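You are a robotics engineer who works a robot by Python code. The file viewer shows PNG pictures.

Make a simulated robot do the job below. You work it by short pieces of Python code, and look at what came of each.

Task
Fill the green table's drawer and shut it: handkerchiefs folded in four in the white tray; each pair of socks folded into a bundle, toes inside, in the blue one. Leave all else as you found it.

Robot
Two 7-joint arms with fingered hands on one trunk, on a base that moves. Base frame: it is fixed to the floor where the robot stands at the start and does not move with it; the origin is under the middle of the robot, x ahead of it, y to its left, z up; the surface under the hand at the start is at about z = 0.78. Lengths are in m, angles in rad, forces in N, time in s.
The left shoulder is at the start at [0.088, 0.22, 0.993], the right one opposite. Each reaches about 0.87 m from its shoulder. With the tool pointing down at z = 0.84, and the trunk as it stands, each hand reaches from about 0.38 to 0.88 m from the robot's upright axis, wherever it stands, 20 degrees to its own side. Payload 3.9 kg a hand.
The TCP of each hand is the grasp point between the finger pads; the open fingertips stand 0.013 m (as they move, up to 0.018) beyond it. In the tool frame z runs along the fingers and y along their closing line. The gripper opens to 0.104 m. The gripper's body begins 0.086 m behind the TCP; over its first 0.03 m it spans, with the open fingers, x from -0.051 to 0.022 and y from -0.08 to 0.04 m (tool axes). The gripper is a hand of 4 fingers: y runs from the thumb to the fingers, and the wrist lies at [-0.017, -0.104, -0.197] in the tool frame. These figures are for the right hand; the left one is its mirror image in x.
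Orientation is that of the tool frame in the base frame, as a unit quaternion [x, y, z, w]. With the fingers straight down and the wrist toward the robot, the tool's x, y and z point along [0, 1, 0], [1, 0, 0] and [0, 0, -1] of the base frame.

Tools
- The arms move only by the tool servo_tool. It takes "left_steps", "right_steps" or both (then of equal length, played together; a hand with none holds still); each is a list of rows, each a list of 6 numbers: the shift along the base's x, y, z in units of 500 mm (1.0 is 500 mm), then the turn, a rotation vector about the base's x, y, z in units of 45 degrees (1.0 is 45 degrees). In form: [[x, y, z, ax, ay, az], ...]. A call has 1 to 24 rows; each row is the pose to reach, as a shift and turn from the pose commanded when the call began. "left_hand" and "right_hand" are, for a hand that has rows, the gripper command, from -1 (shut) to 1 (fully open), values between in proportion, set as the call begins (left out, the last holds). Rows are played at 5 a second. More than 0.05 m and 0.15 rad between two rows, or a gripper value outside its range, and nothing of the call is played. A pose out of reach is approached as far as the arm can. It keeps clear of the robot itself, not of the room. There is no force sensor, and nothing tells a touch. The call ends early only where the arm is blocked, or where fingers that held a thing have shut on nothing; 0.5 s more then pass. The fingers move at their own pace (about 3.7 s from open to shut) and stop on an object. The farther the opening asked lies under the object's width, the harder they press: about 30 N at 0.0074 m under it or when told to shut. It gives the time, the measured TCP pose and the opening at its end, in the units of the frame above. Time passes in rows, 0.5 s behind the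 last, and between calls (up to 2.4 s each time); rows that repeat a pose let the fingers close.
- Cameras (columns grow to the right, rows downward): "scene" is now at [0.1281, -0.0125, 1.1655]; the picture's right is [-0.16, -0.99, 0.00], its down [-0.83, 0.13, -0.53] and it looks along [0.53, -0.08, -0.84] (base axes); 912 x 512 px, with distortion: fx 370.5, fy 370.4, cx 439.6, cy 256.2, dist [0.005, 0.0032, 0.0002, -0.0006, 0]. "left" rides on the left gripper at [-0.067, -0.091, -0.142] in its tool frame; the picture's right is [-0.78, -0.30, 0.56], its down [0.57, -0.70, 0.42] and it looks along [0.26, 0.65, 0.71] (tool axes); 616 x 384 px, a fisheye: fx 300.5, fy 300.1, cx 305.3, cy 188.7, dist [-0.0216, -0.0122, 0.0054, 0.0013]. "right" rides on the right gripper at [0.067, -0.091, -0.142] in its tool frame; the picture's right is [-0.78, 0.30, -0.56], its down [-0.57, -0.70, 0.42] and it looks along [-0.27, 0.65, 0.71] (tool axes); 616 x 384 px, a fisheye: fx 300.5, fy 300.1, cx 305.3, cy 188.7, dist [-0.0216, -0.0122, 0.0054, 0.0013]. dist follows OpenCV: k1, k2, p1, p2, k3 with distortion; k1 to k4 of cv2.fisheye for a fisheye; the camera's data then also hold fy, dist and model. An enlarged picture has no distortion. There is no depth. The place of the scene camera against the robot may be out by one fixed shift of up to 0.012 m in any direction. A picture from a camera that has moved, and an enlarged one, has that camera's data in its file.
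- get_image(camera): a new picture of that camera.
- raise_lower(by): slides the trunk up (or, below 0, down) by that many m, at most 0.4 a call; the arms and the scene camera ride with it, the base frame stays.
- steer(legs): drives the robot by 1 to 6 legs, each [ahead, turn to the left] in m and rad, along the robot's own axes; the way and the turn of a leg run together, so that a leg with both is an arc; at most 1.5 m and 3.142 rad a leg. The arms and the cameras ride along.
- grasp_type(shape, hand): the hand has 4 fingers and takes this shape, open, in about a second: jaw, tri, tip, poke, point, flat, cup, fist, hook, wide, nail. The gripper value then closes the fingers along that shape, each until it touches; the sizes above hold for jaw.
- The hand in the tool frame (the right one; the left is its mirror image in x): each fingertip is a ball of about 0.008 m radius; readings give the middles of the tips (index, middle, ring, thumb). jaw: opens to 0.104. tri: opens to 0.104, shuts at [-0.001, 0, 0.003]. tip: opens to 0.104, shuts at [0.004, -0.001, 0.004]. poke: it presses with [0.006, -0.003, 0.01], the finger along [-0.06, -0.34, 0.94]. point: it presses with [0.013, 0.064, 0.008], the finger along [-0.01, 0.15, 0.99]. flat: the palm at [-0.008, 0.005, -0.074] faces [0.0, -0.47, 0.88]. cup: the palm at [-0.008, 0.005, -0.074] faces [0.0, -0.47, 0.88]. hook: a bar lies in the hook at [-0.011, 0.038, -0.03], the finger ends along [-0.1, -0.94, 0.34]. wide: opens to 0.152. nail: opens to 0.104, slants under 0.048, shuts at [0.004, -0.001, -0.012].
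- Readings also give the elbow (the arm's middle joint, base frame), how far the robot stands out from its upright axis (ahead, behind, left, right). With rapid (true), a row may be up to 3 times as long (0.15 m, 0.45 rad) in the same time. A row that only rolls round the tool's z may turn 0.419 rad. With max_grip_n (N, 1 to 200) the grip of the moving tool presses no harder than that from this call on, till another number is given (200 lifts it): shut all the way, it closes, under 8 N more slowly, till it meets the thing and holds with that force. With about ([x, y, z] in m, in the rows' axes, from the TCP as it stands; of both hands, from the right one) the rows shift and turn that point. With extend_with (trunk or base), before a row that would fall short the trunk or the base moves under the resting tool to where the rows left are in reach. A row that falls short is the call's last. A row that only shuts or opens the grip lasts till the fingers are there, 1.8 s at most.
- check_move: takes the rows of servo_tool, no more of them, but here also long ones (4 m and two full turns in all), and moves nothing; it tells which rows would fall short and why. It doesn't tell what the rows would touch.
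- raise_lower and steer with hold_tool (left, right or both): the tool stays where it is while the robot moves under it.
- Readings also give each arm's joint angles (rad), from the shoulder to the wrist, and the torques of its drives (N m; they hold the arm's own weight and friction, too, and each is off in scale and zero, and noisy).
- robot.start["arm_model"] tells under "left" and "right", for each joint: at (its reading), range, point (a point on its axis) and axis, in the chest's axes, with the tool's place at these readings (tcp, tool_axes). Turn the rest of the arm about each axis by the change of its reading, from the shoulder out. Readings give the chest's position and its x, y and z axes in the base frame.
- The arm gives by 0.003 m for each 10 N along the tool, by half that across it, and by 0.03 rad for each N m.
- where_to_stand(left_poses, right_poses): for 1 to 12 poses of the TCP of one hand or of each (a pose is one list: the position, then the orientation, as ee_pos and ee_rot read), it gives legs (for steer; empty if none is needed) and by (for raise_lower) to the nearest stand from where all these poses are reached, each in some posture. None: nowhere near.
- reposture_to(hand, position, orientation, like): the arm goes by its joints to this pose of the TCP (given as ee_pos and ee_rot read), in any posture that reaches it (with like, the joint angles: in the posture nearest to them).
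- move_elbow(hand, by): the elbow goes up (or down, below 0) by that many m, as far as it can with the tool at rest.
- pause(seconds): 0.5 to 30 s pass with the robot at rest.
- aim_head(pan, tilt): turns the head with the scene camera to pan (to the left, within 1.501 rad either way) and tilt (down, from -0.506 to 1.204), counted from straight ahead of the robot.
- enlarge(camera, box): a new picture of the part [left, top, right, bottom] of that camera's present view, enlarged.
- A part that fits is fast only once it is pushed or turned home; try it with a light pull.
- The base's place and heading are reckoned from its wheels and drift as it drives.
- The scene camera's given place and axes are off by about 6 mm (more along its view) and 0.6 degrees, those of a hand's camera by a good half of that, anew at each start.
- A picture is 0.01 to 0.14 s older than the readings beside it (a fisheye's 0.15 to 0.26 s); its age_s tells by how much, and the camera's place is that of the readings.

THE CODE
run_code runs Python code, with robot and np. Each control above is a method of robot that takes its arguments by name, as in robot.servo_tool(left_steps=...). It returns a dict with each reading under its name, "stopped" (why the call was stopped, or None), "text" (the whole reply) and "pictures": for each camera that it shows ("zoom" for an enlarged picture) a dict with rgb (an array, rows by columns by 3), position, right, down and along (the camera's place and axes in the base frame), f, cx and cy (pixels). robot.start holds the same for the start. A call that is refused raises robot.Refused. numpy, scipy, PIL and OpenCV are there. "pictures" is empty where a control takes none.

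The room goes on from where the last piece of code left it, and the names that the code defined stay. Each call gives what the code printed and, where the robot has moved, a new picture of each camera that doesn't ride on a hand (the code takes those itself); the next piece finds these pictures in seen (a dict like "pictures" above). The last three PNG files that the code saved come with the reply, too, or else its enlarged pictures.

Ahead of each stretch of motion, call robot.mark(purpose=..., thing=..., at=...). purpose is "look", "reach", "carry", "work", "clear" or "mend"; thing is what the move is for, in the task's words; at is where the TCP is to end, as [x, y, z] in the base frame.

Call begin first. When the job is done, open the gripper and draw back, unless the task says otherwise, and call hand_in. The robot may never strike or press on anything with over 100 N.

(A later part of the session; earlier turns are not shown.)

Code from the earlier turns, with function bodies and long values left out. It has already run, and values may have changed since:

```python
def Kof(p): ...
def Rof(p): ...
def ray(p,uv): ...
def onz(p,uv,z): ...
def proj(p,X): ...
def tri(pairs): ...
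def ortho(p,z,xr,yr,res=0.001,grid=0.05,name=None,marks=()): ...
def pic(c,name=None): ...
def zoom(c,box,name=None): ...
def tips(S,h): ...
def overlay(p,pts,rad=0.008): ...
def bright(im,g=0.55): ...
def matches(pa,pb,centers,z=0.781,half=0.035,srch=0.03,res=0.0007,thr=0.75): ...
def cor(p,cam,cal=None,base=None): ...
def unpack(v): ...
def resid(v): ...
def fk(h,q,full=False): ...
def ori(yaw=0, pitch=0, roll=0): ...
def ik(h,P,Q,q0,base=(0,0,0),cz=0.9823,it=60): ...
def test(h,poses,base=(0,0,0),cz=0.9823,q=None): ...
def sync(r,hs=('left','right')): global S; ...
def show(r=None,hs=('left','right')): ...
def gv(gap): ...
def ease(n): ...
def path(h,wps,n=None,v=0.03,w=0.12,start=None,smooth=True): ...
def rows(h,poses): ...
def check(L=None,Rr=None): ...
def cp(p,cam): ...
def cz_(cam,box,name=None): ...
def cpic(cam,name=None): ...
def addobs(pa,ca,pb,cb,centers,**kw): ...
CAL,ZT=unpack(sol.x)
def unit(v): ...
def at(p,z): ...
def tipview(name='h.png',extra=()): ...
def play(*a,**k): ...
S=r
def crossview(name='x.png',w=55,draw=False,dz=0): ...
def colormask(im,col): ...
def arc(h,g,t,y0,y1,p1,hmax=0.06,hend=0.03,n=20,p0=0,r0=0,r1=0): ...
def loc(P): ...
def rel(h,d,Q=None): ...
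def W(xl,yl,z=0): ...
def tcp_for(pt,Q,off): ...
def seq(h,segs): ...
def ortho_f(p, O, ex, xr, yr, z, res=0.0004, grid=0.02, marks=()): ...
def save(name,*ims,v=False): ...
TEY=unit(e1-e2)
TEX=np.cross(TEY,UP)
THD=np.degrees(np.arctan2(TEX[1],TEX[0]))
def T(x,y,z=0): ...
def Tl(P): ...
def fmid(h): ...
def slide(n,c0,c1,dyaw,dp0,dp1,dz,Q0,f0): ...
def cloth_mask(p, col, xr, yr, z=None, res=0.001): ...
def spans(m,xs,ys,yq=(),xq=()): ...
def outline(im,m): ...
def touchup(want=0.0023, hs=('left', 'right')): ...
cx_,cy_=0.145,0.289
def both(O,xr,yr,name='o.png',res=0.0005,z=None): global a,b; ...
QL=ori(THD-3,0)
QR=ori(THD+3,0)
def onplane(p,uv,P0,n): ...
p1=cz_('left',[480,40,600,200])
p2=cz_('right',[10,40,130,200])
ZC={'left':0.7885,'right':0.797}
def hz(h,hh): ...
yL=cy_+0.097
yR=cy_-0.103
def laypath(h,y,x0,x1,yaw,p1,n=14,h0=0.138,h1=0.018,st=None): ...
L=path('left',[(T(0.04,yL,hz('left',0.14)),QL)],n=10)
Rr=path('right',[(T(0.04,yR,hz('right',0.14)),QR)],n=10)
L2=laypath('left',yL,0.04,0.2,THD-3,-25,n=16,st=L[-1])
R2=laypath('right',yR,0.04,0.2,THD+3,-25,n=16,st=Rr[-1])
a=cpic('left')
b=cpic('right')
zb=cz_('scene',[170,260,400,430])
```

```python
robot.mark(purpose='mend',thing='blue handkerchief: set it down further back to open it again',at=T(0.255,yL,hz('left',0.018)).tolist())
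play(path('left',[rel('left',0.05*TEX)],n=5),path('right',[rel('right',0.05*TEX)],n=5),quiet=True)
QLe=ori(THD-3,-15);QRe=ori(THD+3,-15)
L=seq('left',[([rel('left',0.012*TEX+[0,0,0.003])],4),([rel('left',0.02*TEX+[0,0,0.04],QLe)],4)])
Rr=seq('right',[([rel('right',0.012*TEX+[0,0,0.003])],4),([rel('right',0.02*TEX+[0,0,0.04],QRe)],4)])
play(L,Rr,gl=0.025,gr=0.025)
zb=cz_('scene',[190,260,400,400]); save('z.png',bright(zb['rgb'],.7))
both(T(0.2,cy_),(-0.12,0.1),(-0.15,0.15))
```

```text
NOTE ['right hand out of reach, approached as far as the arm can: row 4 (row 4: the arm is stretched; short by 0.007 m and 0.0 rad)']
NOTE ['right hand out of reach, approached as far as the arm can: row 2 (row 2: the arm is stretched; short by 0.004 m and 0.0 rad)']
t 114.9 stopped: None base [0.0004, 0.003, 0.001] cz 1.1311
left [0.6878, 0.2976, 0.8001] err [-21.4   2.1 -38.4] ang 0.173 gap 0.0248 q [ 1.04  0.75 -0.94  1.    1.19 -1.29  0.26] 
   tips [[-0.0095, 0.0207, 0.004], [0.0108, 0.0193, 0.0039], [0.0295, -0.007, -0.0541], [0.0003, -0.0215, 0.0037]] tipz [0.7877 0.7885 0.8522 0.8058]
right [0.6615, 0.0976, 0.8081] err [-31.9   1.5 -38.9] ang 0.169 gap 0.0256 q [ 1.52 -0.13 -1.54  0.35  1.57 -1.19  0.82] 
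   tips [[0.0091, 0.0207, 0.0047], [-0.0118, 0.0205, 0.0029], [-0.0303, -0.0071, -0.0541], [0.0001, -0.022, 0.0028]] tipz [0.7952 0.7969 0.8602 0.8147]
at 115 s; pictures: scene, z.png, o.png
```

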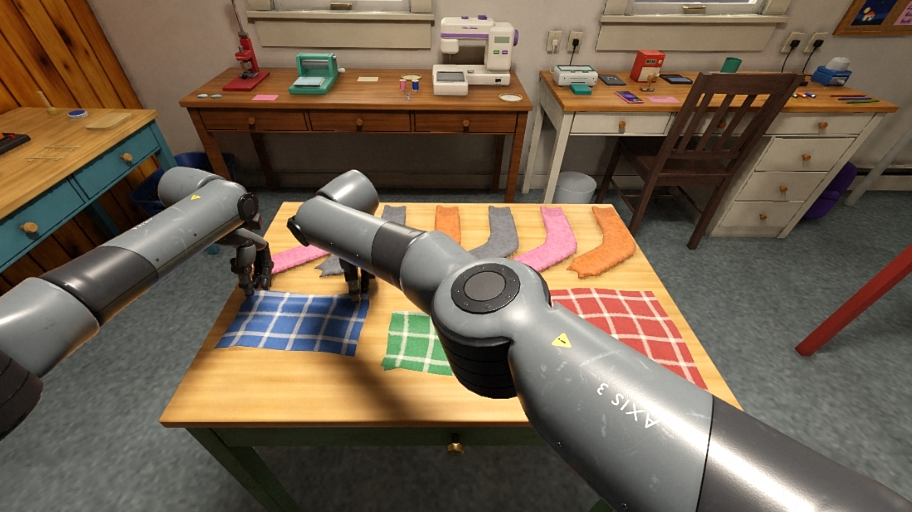

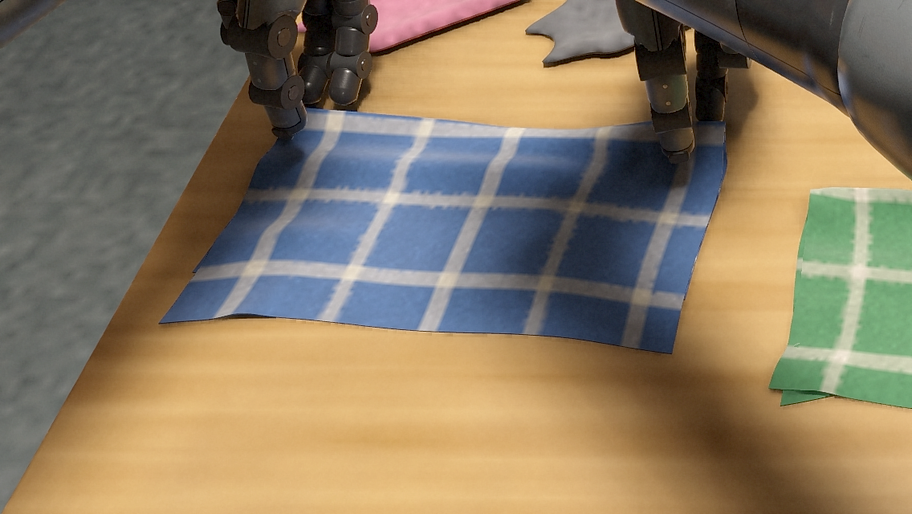

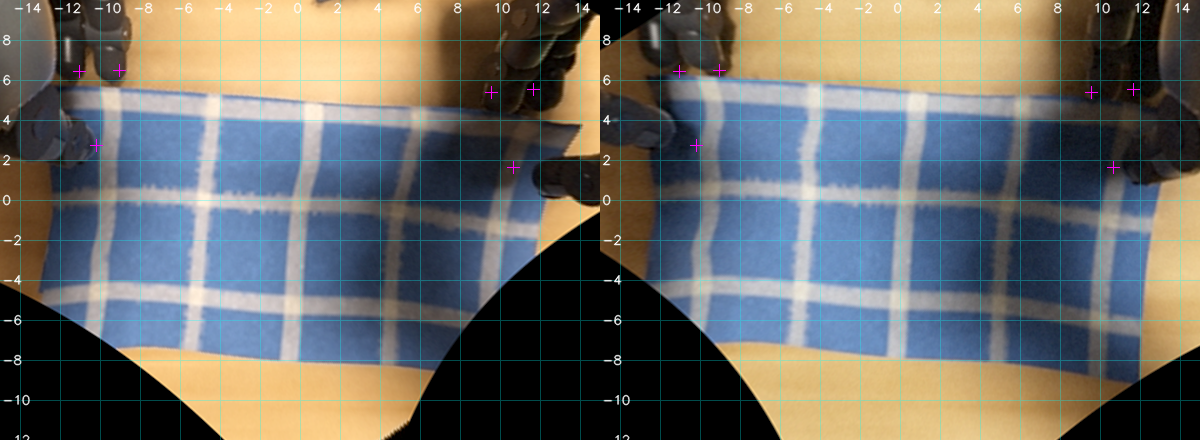

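```python
sync(S)
_play0=play
def play(L=None,Rr=None,**k):
    r=_play0(L,Rr,**k)
    if 'out of reach' in r['text'] or 'short by' in r['text']:
        sync(r,[h for h,x in (('left',L),('right',Rr)) if x]); raise RuntimeError('fell short')
    return r
ZTIP={'left':0.7842,'right':0.7935}
TH={h:np.array(S[h+'_fingertips'])[3] for h in ('left','right')}
QL=ori(THD-4,12); QR=ori(THD+4,12)
tL=T(0.138,cy_+0.095,ZTIP['left']-0.002); tR=T(0.123,cy_-0.095,ZTIP['right']-0.002)
def thumbpose(h,p,Q): return (tcp_for(p,Q,TH[h]),Q)
L=seq('left',[([rel('left',[-0.01,0,0.03]),thumbpose('left',tL+[0,0,0.03],QL)],9),([thumbpose('left',tL,QL)],4),([thumbpose('left',tL-0.04*TEX,QL)],5)])
Rr=seq('right',[([rel('right',[-0.01,0,0.03]),thumbpose('right',tR+[0,0,0.03],QR)],9),([thumbpose('right',tR,QR)],4),([thumbpose('right',tR-0.035*TEX,QR)],5)])
robot.mark(purpose='mend',thing='blue handkerchief: pull it open by the overhang',at=L[-1][0].tolist())
play(L,Rr)
zb=cz_('scene',[190,260,400,400]); save('z.png',bright(zb['rgb'],.7))
both(T(0.2,cy_),(-0.14,0.1),(-0.15,0.15))
```

```text
t 119.0 stopped: None base [0.0004, 0.003, 0.001] cz 1.1316
left [0.558, 0.3038, 0.7917] err [0.4 0.  1.4] ang 0.001 gap 0.0259 q [ 0.09  1.27 -0.59  2.04  0.35 -0.63  0.96] 
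   tips [[-0.0095, 0.0207, 0.004], [0.0108, 0.0193, 0.0039], [0.0295, -0.007, -0.0541], [-0.0007, -0.0196, 0.0016]] tipz [0.7921 0.7919 0.8432 0.7861]
right [0.533, 0.1177, 0.7989] err [-0.6 -0.5  0.1] ang 0.002 gap 0.0256 q [ 1.57  0.34 -1.92  1.77  0.56 -1.3   2.18] 
   tips [[0.0089, 0.0207, 0.0048], [-0.0118, 0.0205, 0.0029], [-0.0303, -0.0071, -0.0541], [0.0001, -0.022, 0.0028]] tipz [0.7985 0.8003 0.8503 0.7916]
at 119 s; pictures: scene, z.png, o.png
```

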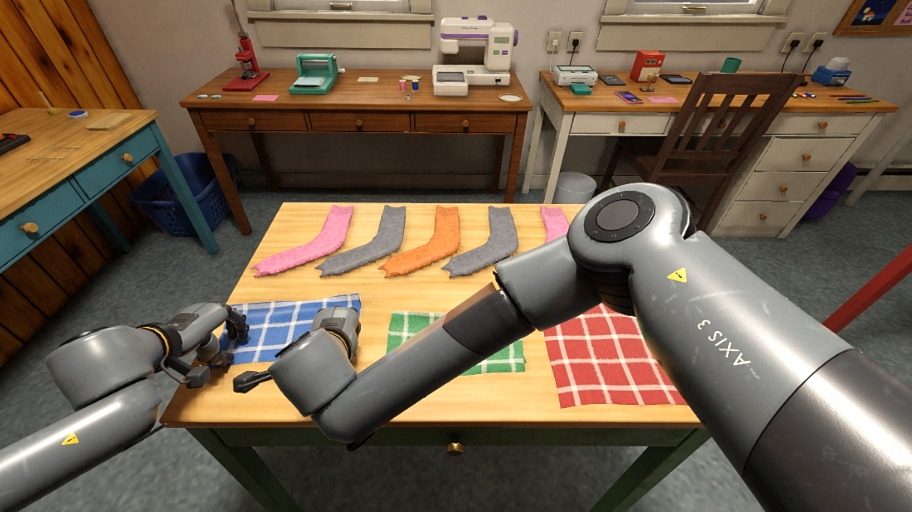

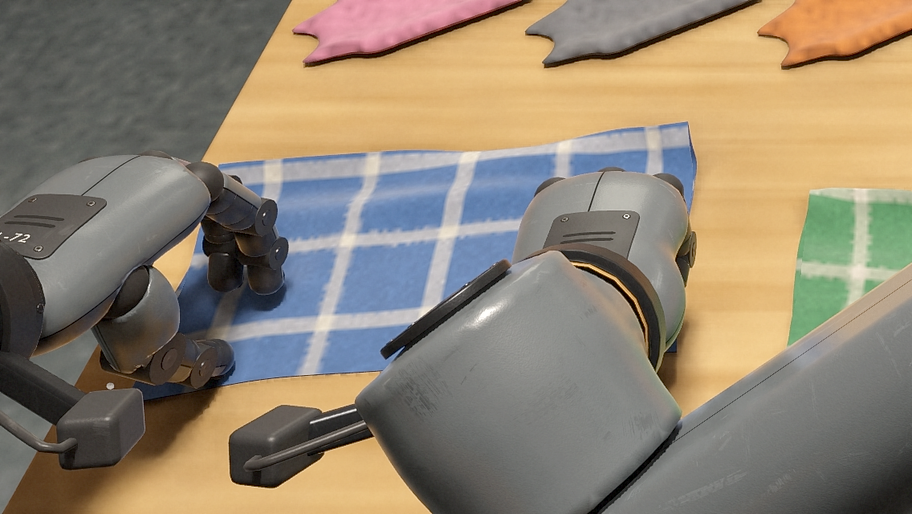

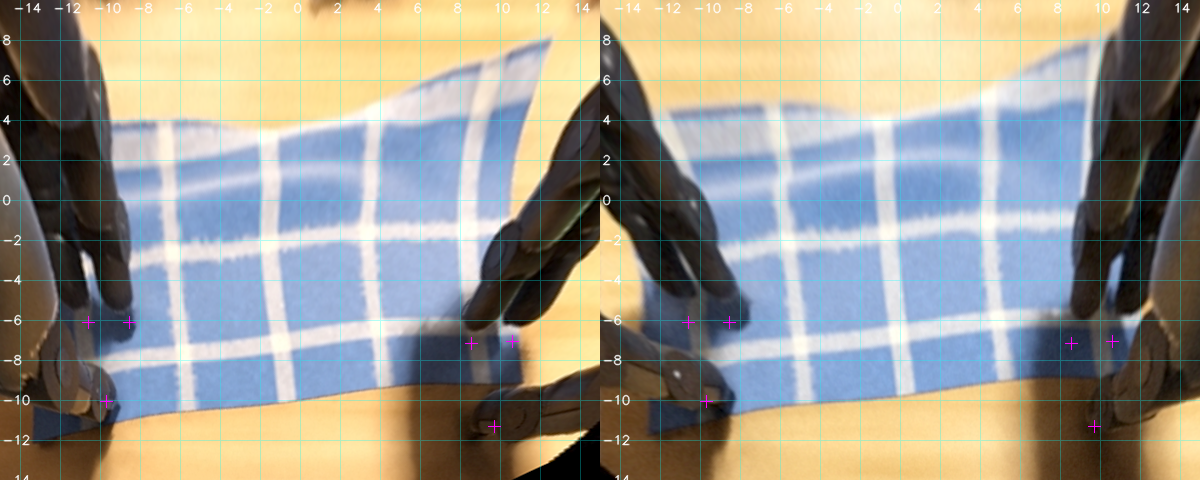

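```python
robot.mark(purpose='reach',thing='red handkerchief',at=[0.5,0.2,0.88])
L=path('left',[rel('left',[0,0,0.03]),(np.array([0.5,0.17,0.885]),ori(-5,0))],n=12)
Rr=path('right',[rel('right',[0,0,0.03]),(np.array([0.5,-0.12,0.895]),ori(5,0))],n=12)
play(L,Rr)
r=robot.steer(legs=[[0.06,-0.079]]); sync(r); show()
P3=cpic('scene')
save('o.png',ortho_f(P3,T(0,0),TEX,(-0.03,0.63),(-0.48,0.48),ZT+.001,res=0.0008,grid=0.05))
```

```text
t 121.9 stopped: None base [0.0004, 0.003, 0.001] cz 1.1321
left [0.5, 0.1691, 0.8846] err [ 0.  -0.9 -0.4] ang 0.004 gap 0.0239 q [ 0.48  1.2  -0.74  2.4   0.6  -1.32  1.13] 
   tips [[-0.0095, 0.0207, 0.004], [0.0108, 0.0193, 0.0039], [0.0295, -0.007, -0.0541], [0.0004, -0.0218, 0.0022]] tipz [0.8807 0.8807 0.9386 0.8823]
right [0.499, -0.1203, 0.8948] err [-1.  -0.3 -0.2] ang 0.001 gap 0.0256 q [ 1.67  1.34 -1.95  2.42  0.68 -0.99  1.7 ] 
   tips [[0.0089, 0.0207, 0.0048], [-0.0118, 0.0205, 0.0029], [-0.0303, -0.0071, -0.0541], [0.0001, -0.022, 0.0028]] tipz [0.89   0.8919 0.9489 0.892 ]
t 123.5 stopped: None base [0.0623, -0.0049, -0.081] cz 1.1321
left [0.5702, 0.1279, 0.8859] err [0. 0. 0.] ang 0.000 gap 0.0239 q [ 0.48  1.2  -0.74  2.4   0.6  -1.32  1.13] 
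   tips [[-0.0095, 0.0207, 0.004], [0.0108, 0.0193, 0.0039], [0.0295, -0.007, -0.0541], [0.0004, -0.0218, 0.0022]] tipz [0.882  0.882  0.9399 0.8836]
right [0.547, -0.1607, 0.8959] err [0. 0. 0.] ang 0.000 gap 0.0256 q [ 1.67  1.34 -1.95  2.42  0.68 -0.99  1.7 ] 
   tips [[0.0089, 0.0207, 0.0048], [-0.0118, 0.0205, 0.0029], [-0.0303, -0.0071, -0.0541], [0.0001, -0.022, 0.0028]] tipz [0.8912 0.8931 0.95   0.893 ]
at 123 s; pictures: scene, o.png
```

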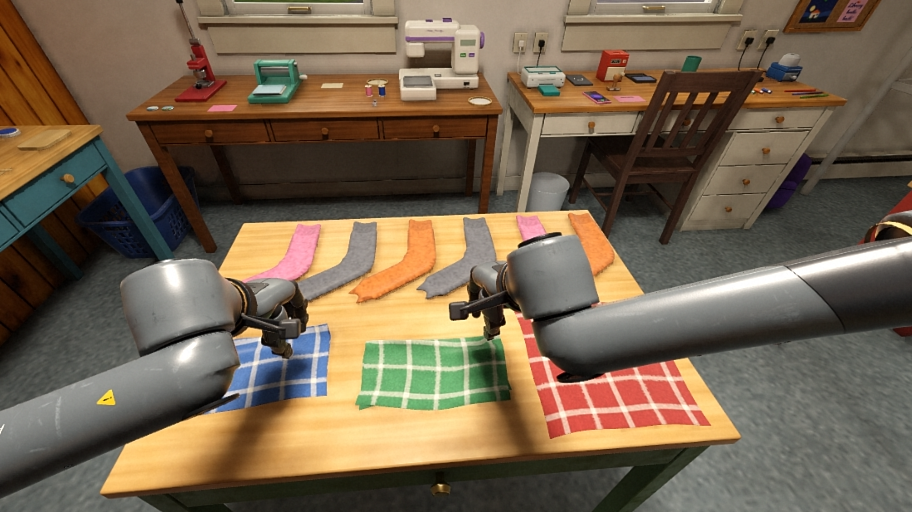

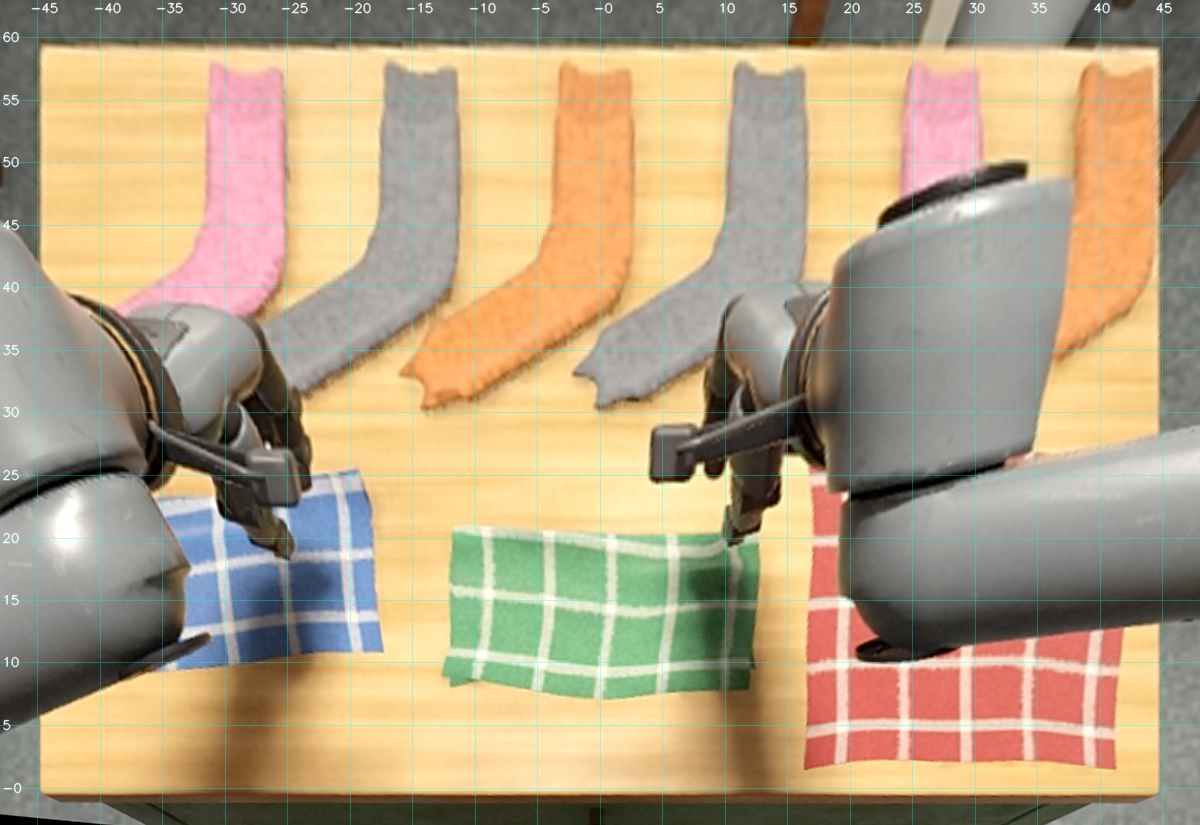

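```python
cx_,cy_=0.145,-0.291
QL=ori(THD-3,0.5,0); QR=ori(THD+3,0,0)
gL=T(cx_,cy_+0.103-0.002); gR=T(cx_,cy_-0.103+0.001)
L=seq('left',[([(at(gL+[0,0.05,0],0.85),QL),(at(gL,0.812),QL)],16),([(at(gL,0.786),QL)],4)])
Rr=seq('right',[([(at(gR+[0,0.04,0],0.852),QR),(at(gR,0.816),QR)],16),([(at(gR,0.790),QR)],4)])
check(L+[(T(0.21,cy_+0.1,0.92),QL),(T(0.06,cy_+0.1,0.80),ori(THD-3,25))],Rr+[(T(0.21,cy_-0.1,0.92),QR),(T(0.06,cy_-0.1,0.80),ori(THD+3,25))])
robot.mark(purpose='reach',thing='red handkerchief, centre line',at=L[-1][0].tolist())
play(L,Rr,gl=0.025,gr=0.025)
def own(xr=(-0.06,0.06),yr=(-0.06,0.06),name='o.png',hs=('left','right'),O=None,res=0.0002,dz=-0.007,e=None):
    ims=[]
    for h in hs:
        p=cz_(h,[200,130,440,370] if h=='left' else [176,130,416,370]); tp=tips(S,h)[[0,1,3]]+CAL[h][6:9]
        ims.append(ortho_f(p,(tp[:2].mean(0)+tp[2])/2 if O is None else O,TEX if e is None else e,xr,yr,tp[:,2].mean()+dz,res=res,grid=0.01,marks=tp))
    save(name,*ims)
own(); px=crossview(w=50)
```

```text
every row is in reach
left fingertips at the last pose, as now bent (base frame): [[0.475, -0.275, 0.805], [0.477, -0.255, 0.804], [0.43, -0.23, 0.845], [0.437, -0.261, 0.787]]
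right fingertips at the last pose, as now bent (base frame): [[0.461, -0.454, 0.804], [0.46, -0.474, 0.805], [0.41, -0.492, 0.845], [0.421, -0.462, 0.787]]
t 128.0 stopped: None base [0.0623, -0.0049, -0.083] cz 1.1324
left [0.5388, -0.27, 0.7902] err [-0.4 -1.2  4.2] ang 0.004 gap 0.0263 q [ 1.1  -0.04 -1.4   1.34  0.39 -1.46  1.6 ] 
   tips [[-0.0083, 0.0198, 0.004], [0.0108, 0.0193, 0.0039], [0.0295, -0.007, -0.0541], [0.0004, -0.0212, 0.0009]] tipz [0.7864 0.7865 0.8441 0.7891]
right [0.5236, -0.4713, 0.7919] err [ 0.4 -0.1  1.9] ang 0.005 gap 0.0259 q [ 1.35  1.8  -2.14  1.99  0.44 -0.22  1.34] 
   tips [[0.0089, 0.0207, 0.0048], [-0.0118, 0.0205, 0.0029], [-0.0303, -0.0071, -0.0541], [0.0002, -0.0212, 0.0033]] tipz [0.7872 0.7891 0.846  0.7885]
at 128 s; pictures: scene, o.png, x.png
```

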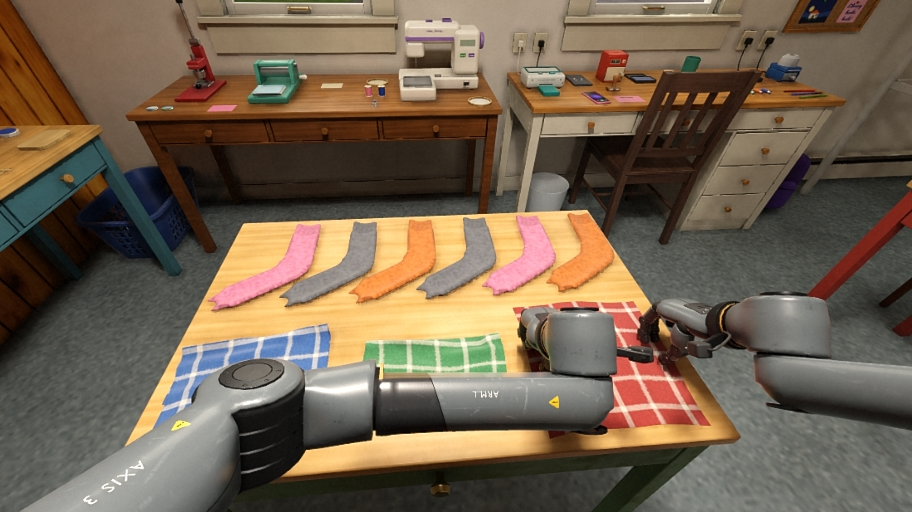

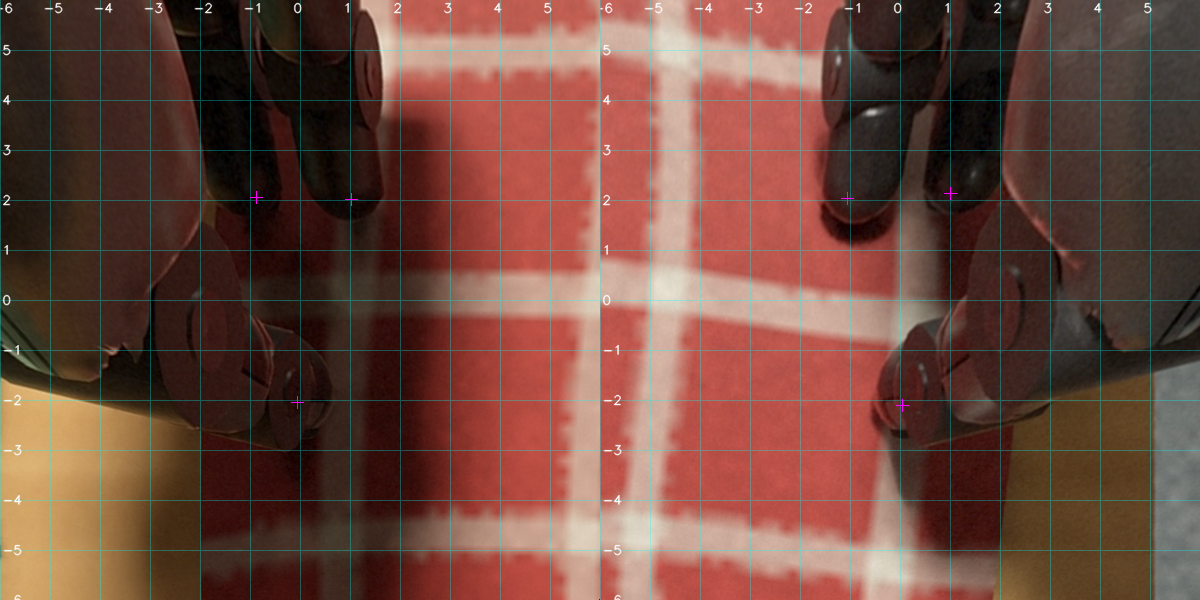

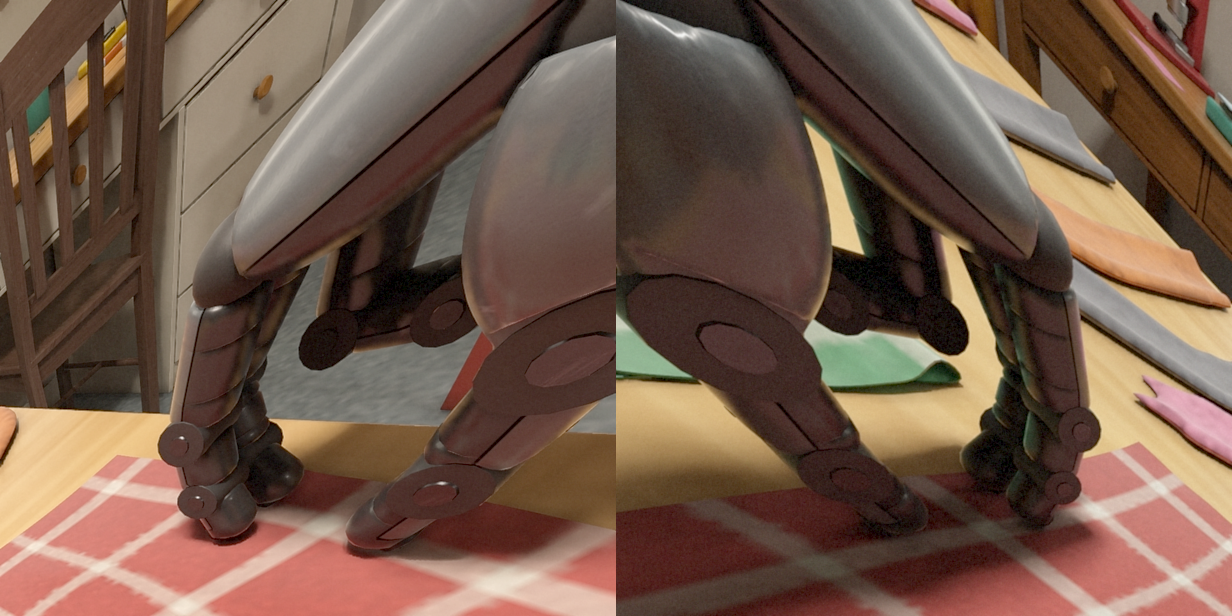

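```python
gR=gR-0.005*TEX
robot.mark(purpose='work',thing='red handkerchief: pinch the centre line',at=at(gL,0.786).tolist())
play(None,seq('right',[([(at(gR+0.004*TEX,0.797),QR),(at(gR,0.797),QR)],3),([(at(gR,0.7875),QR)],2)]),quiet=True)
play([(at(gL,0.786),QL)]*5,[(at(gR,0.7875),QR)]*5,gl=0,gr=0,max_grip_n=15)
own(); px=crossview(w=50)
```

```text
t 132.6 stopped: None base [0.0623, -0.0049, -0.083] cz 1.1322
left [0.5377, -0.2699, 0.7913] err [-1.5 -1.1  5.3] ang 0.007 gap 0.0 q [ 1.1  -0.04 -1.4   1.34  0.39 -1.46  1.6 ] 
   tips [[-0.0067, -0.0001, 0.0033], [0.0112, 0.002, 0.0059], [0.0301, -0.0042, -0.0635], [0.0003, -0.009, 0.0038]] tipz [0.788  0.7854 0.8546 0.7874]
right [0.5174, -0.4682, 0.7915] err [-0.8  2.6  4. ] ang 0.005 gap 0.0 q [ 1.34  1.81 -2.13  2.01  0.43 -0.22  1.35] 
   tips [[0.0071, -0.0013, 0.0027], [-0.0109, -0.0018, 0.0037], [-0.0301, -0.005, -0.0641], [-0.0022, -0.0144, 0.0018]] tipz [0.7888 0.7878 0.8556 0.7897]
at 133 s; pictures: scene, o.png, x.png
```

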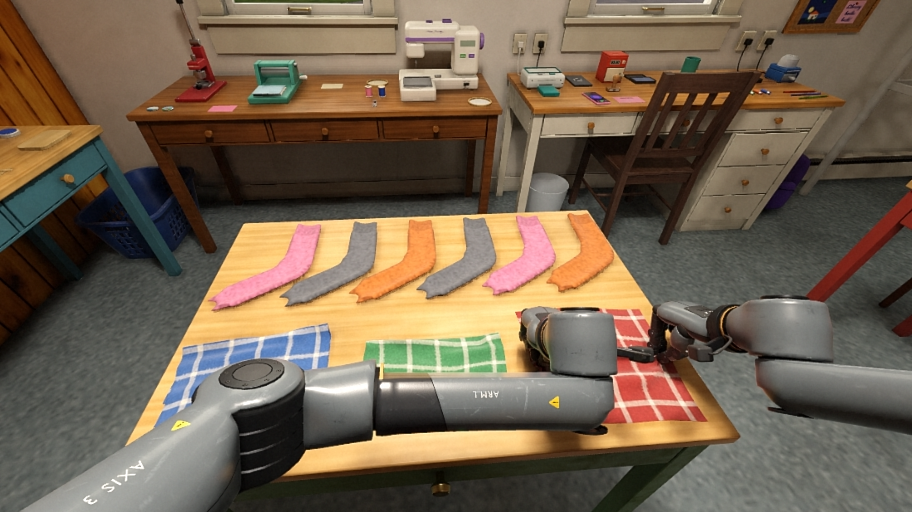

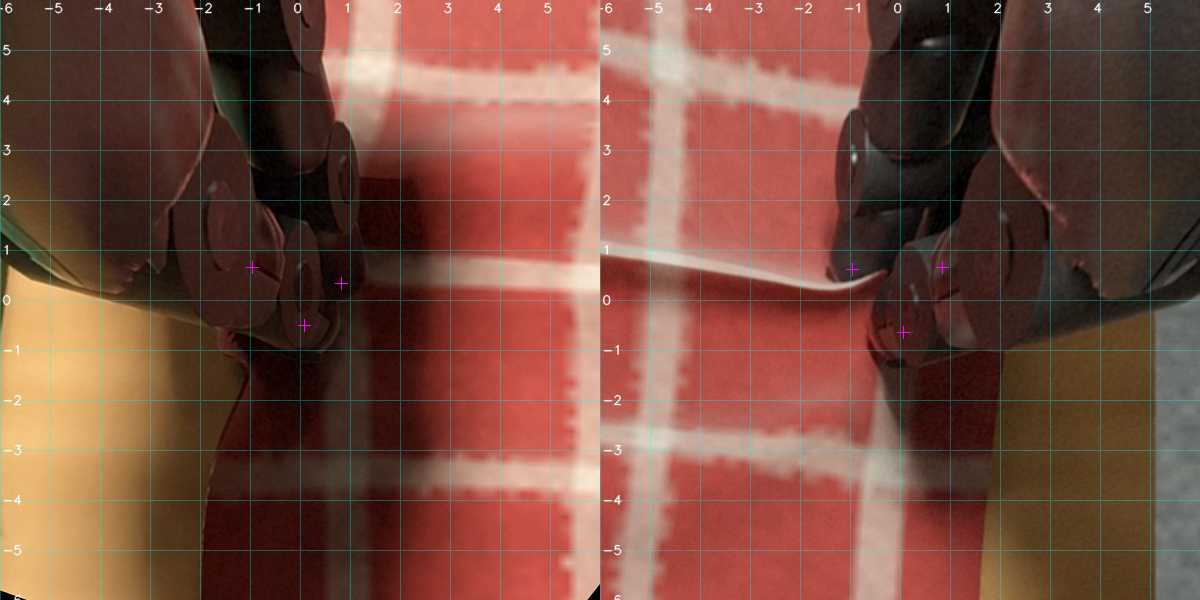

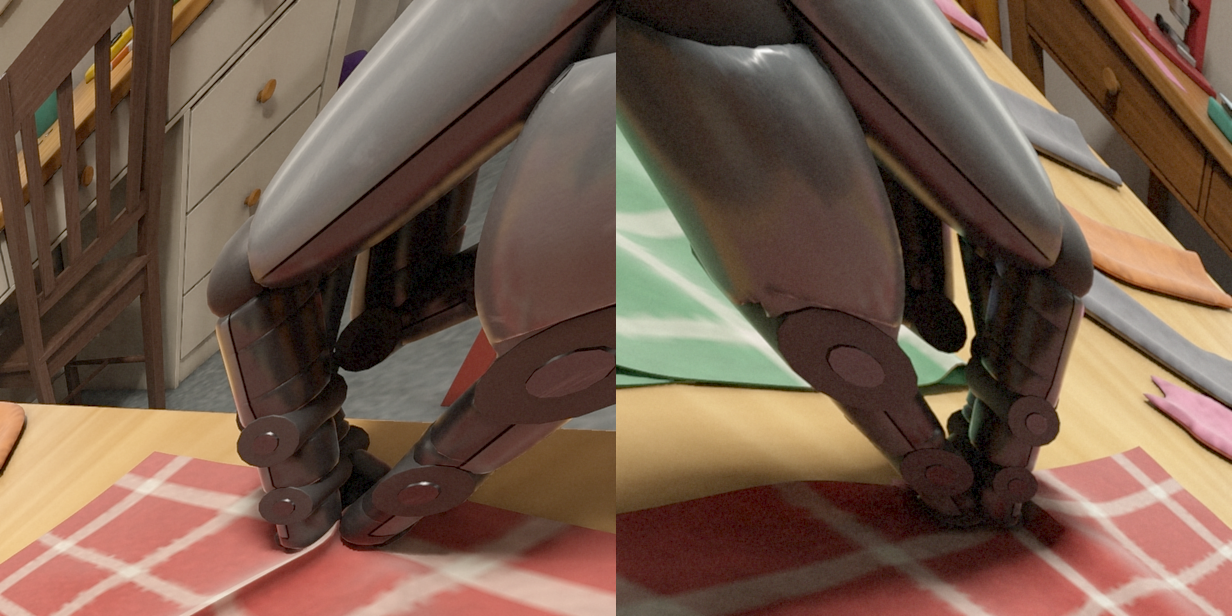

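```python
robot.mark(purpose='mend',thing='red handkerchief: run the centre ridge across to the left hand',at=at(gR,0.825).tolist())
play([(at(gL,0.803),QL)]*2,None,quiet=True)
play(path('left',[(at(gL,0.815),QL)],n=6),path('right',[(at(gR-0.004*TEX-0.004*TEY,0.826),QR)],n=6),gl=0.028)
both(T(cx_,cy_),(-0.14,0.14),(-0.15,0.15)); px=crossview(w=70,dz=-0.02); save('h.png',a['rgb'],b['rgb'])
```

```text
t 136.7 stopped: None base [0.0623, -0.0049, -0.083] cz 1.132
left [0.5398, -0.2693, 0.8144] err [ 0.6 -0.5 -0.6] ang 0.001 gap 0.0268 q [ 1.12 -0.02 -1.35  1.39  0.4  -1.52  1.58] 
   tips [[-0.0087, 0.0226, 0.0041], [0.0112, 0.0217, 0.003], [0.0303, -0.0068, -0.0541], [-0.0001, -0.023, 0.0031]] tipz [0.8105 0.8116 0.8684 0.8111]
right [0.5148, -0.475, 0.8249] err [ 0.9 -0.5 -1.1] ang 0.006 gap 0.0 q [ 1.47  1.92 -2.15  2.11  0.78 -0.31  0.99] 
   tips [[0.0071, -0.0013, 0.0027], [-0.0109, -0.0018, 0.0037], [-0.0301, -0.005, -0.0641], [-0.0009, -0.0137, 0.0016]] tipz [0.8222 0.8212 0.889  0.8234]
at 137 s; pictures: scene, o.png, x.png, h.png
```

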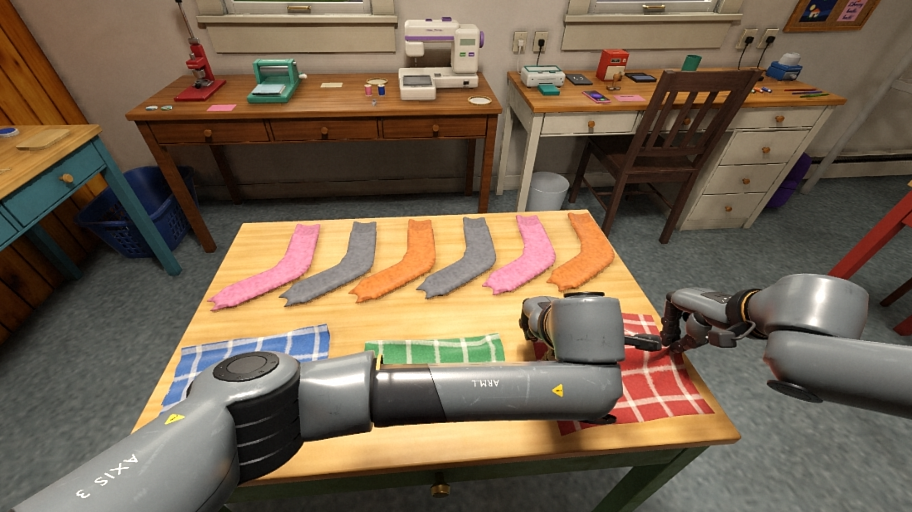

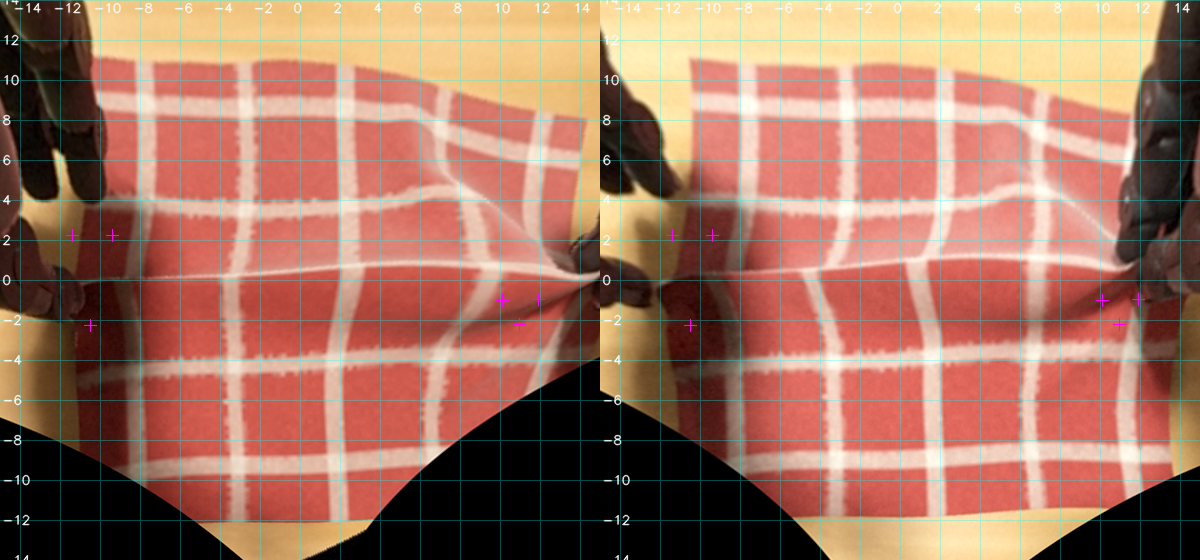

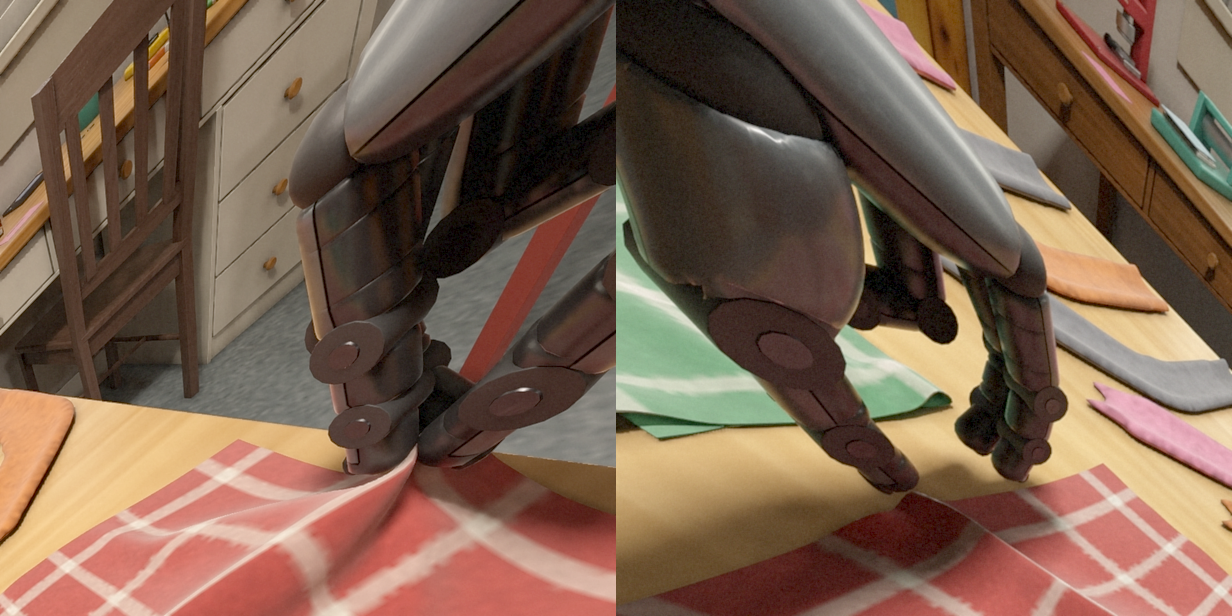

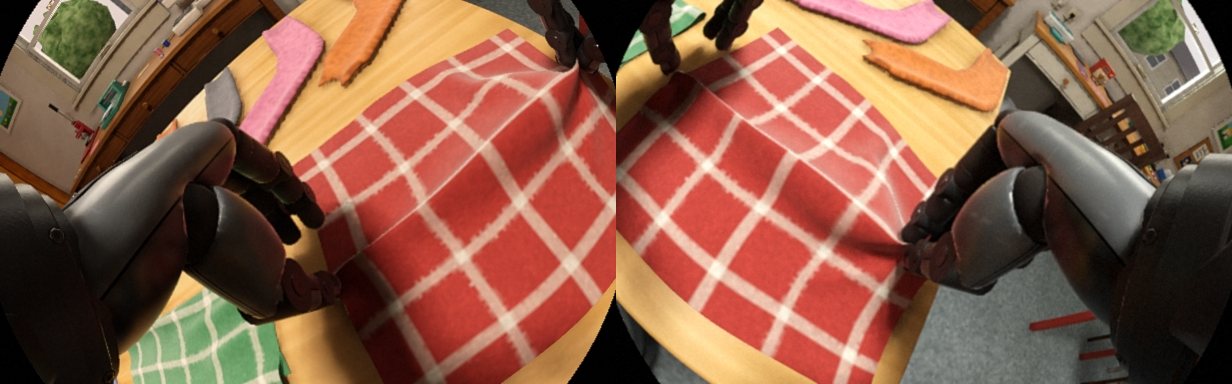

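```python
gL=T(cx_-0.005,cy_+0.086)
robot.mark(purpose='reach',thing='red handkerchief: centre ridge, left end',at=at(gL,0.788).tolist())
play(seq('left',[([(at(gL,0.809),QL)],3),([(at(gL,0.788),QL)],4)]),None)
own(hs=('left',),name='h.png')
play([(at(gL,0.788),QL)]*5,None,gl=0)
own(); px=crossview(w=60,dz=-0.01)
```

```text
t 138.4 stopped: None base [0.0623, -0.0049, -0.083] cz 1.1333
left [0.5338, -0.2836, 0.7906] err [ 0.8 -0.2  2.6] ang 0.003 gap 0.0272 q [ 1.26 -0.04 -1.52  1.32  0.56 -1.41  1.73] 
   tips [[-0.0087, 0.0226, 0.0041], [0.0112, 0.0217, 0.003], [0.0303, -0.0068, -0.0541], [-0.0001, -0.023, 0.0031]] tipz [0.7868 0.7878 0.8446 0.7872]
t 141.3 stopped: None base [0.0623, -0.0049, -0.083] cz 1.133
left [0.5341, -0.2844, 0.7909] err [ 1.1 -1.   2.9] ang 0.006 gap 0.0 q [ 1.26 -0.04 -1.52  1.32  0.56 -1.41  1.73] 
   tips [[-0.0069, 0.0022, 0.0039], [0.0115, 0.002, 0.0039], [0.0297, -0.0045, -0.064], [0.0011, -0.0108, 0.0034]] tipz [0.787  0.787  0.8548 0.7873]
at 141 s; pictures: scene, h.png, o.png, x.png
```

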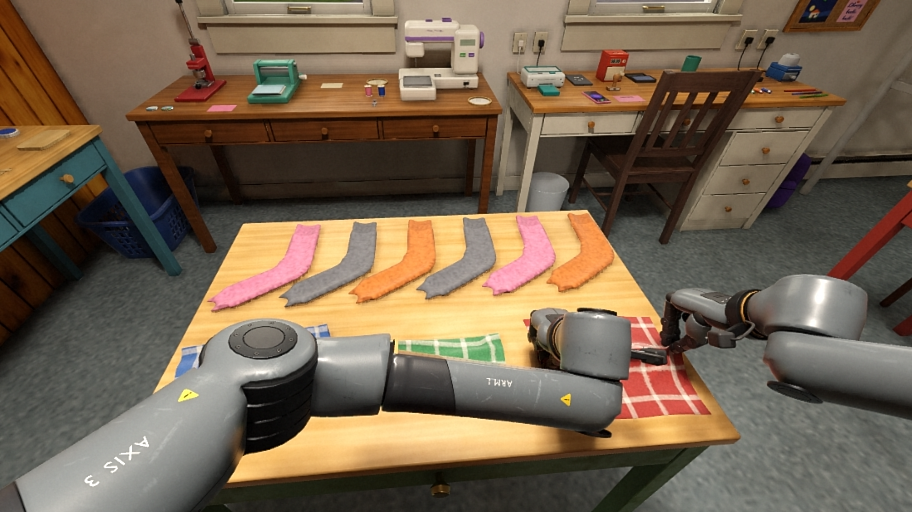

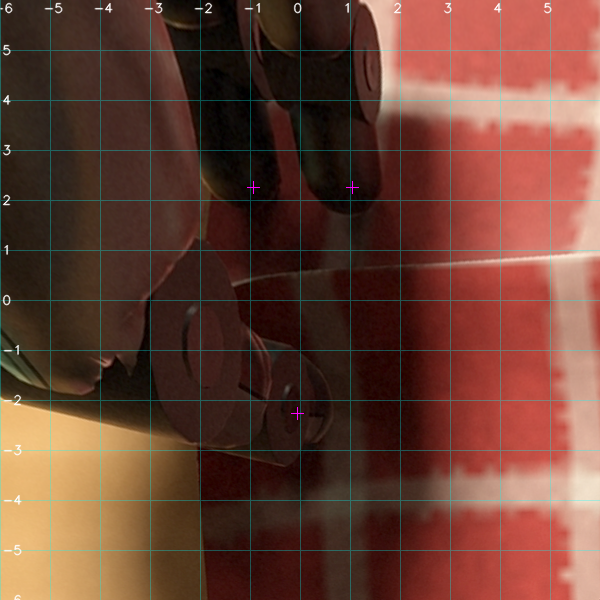

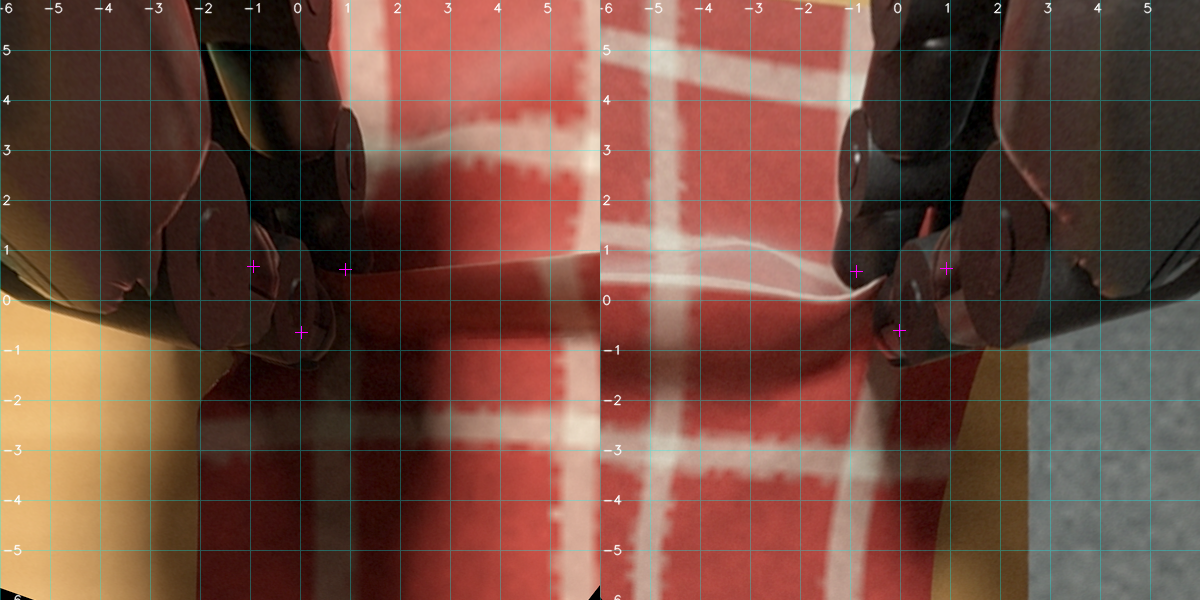

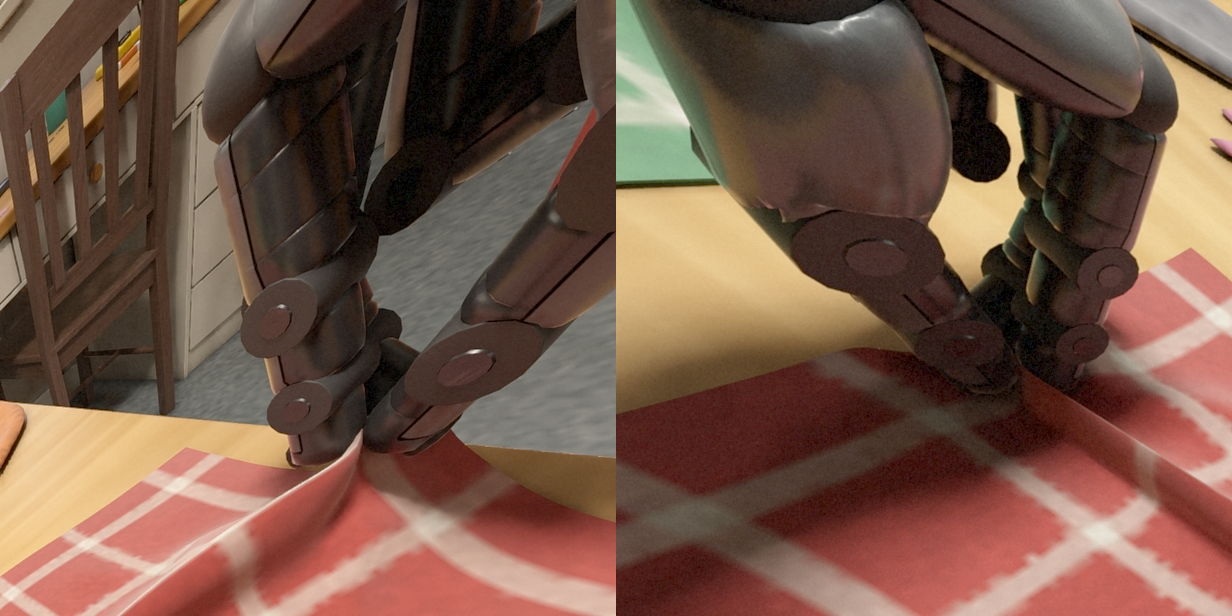

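```python
ZC={'left':0.7905,'right':0.7915}
yL=cy_+0.1015; yR=cy_-0.1015
robot.mark(purpose='work',thing='red handkerchief: lift by the centre line and lay it down folded in half',at=T(0.085,yL,hz('left',0.017)).tolist())
L=path('left',[(T(0.142,cy_+0.093,0.825),QL),(T(0.17,yL,0.885),QL),(T(0.235,yL,hz('left',0.135)),QL)],n=14)
Rr=path('right',[(T(0.142,cy_-0.105,0.835),QR),(T(0.17,yR,0.888),QR),(T(0.235,yR,hz('right',0.135)),QR)],n=14)
play(L,Rr)
a=cpic('left');b=cpic('right'); save('h.png',bright(a['rgb'],.7),bright(b['rgb'],.7))
assert S['stopped'] is None
px=crossview(w=90,dz=-0.06)
```

```text
t 144.5 stopped: None base [0.0623, -0.0049, -0.083] cz 1.1322
left [0.6293, -0.2764, 0.9168] err [ 0.4 -1.  -0.7] ang 0.003 gap 0.0 q [ 1.47  0.03 -1.3   1.2   0.75 -1.41  1.46] 
   tips [[-0.0069, 0.0022, 0.0039], [0.0115, 0.0008, 0.0033], [0.0297, -0.0045, -0.064], [0.0004, -0.0103, 0.0032]] tipz [0.9129 0.9135 0.9807 0.9135]
right [0.6144, -0.4767, 0.9185] err [1.5 1.1 0. ] ang 0.009 gap 0.0 q [ 1.63  1.74 -1.94  1.9   1.42 -0.57  0.56] 
   tips [[0.0071, -0.0013, 0.0027], [-0.0109, -0.0018, 0.0037], [-0.0301, -0.005, -0.0641], [-0.0007, -0.0137, 0.0023]] tipz [0.9158 0.9148 0.9826 0.9163]
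at 146 s; pictures: scene, h.png, x.png
```

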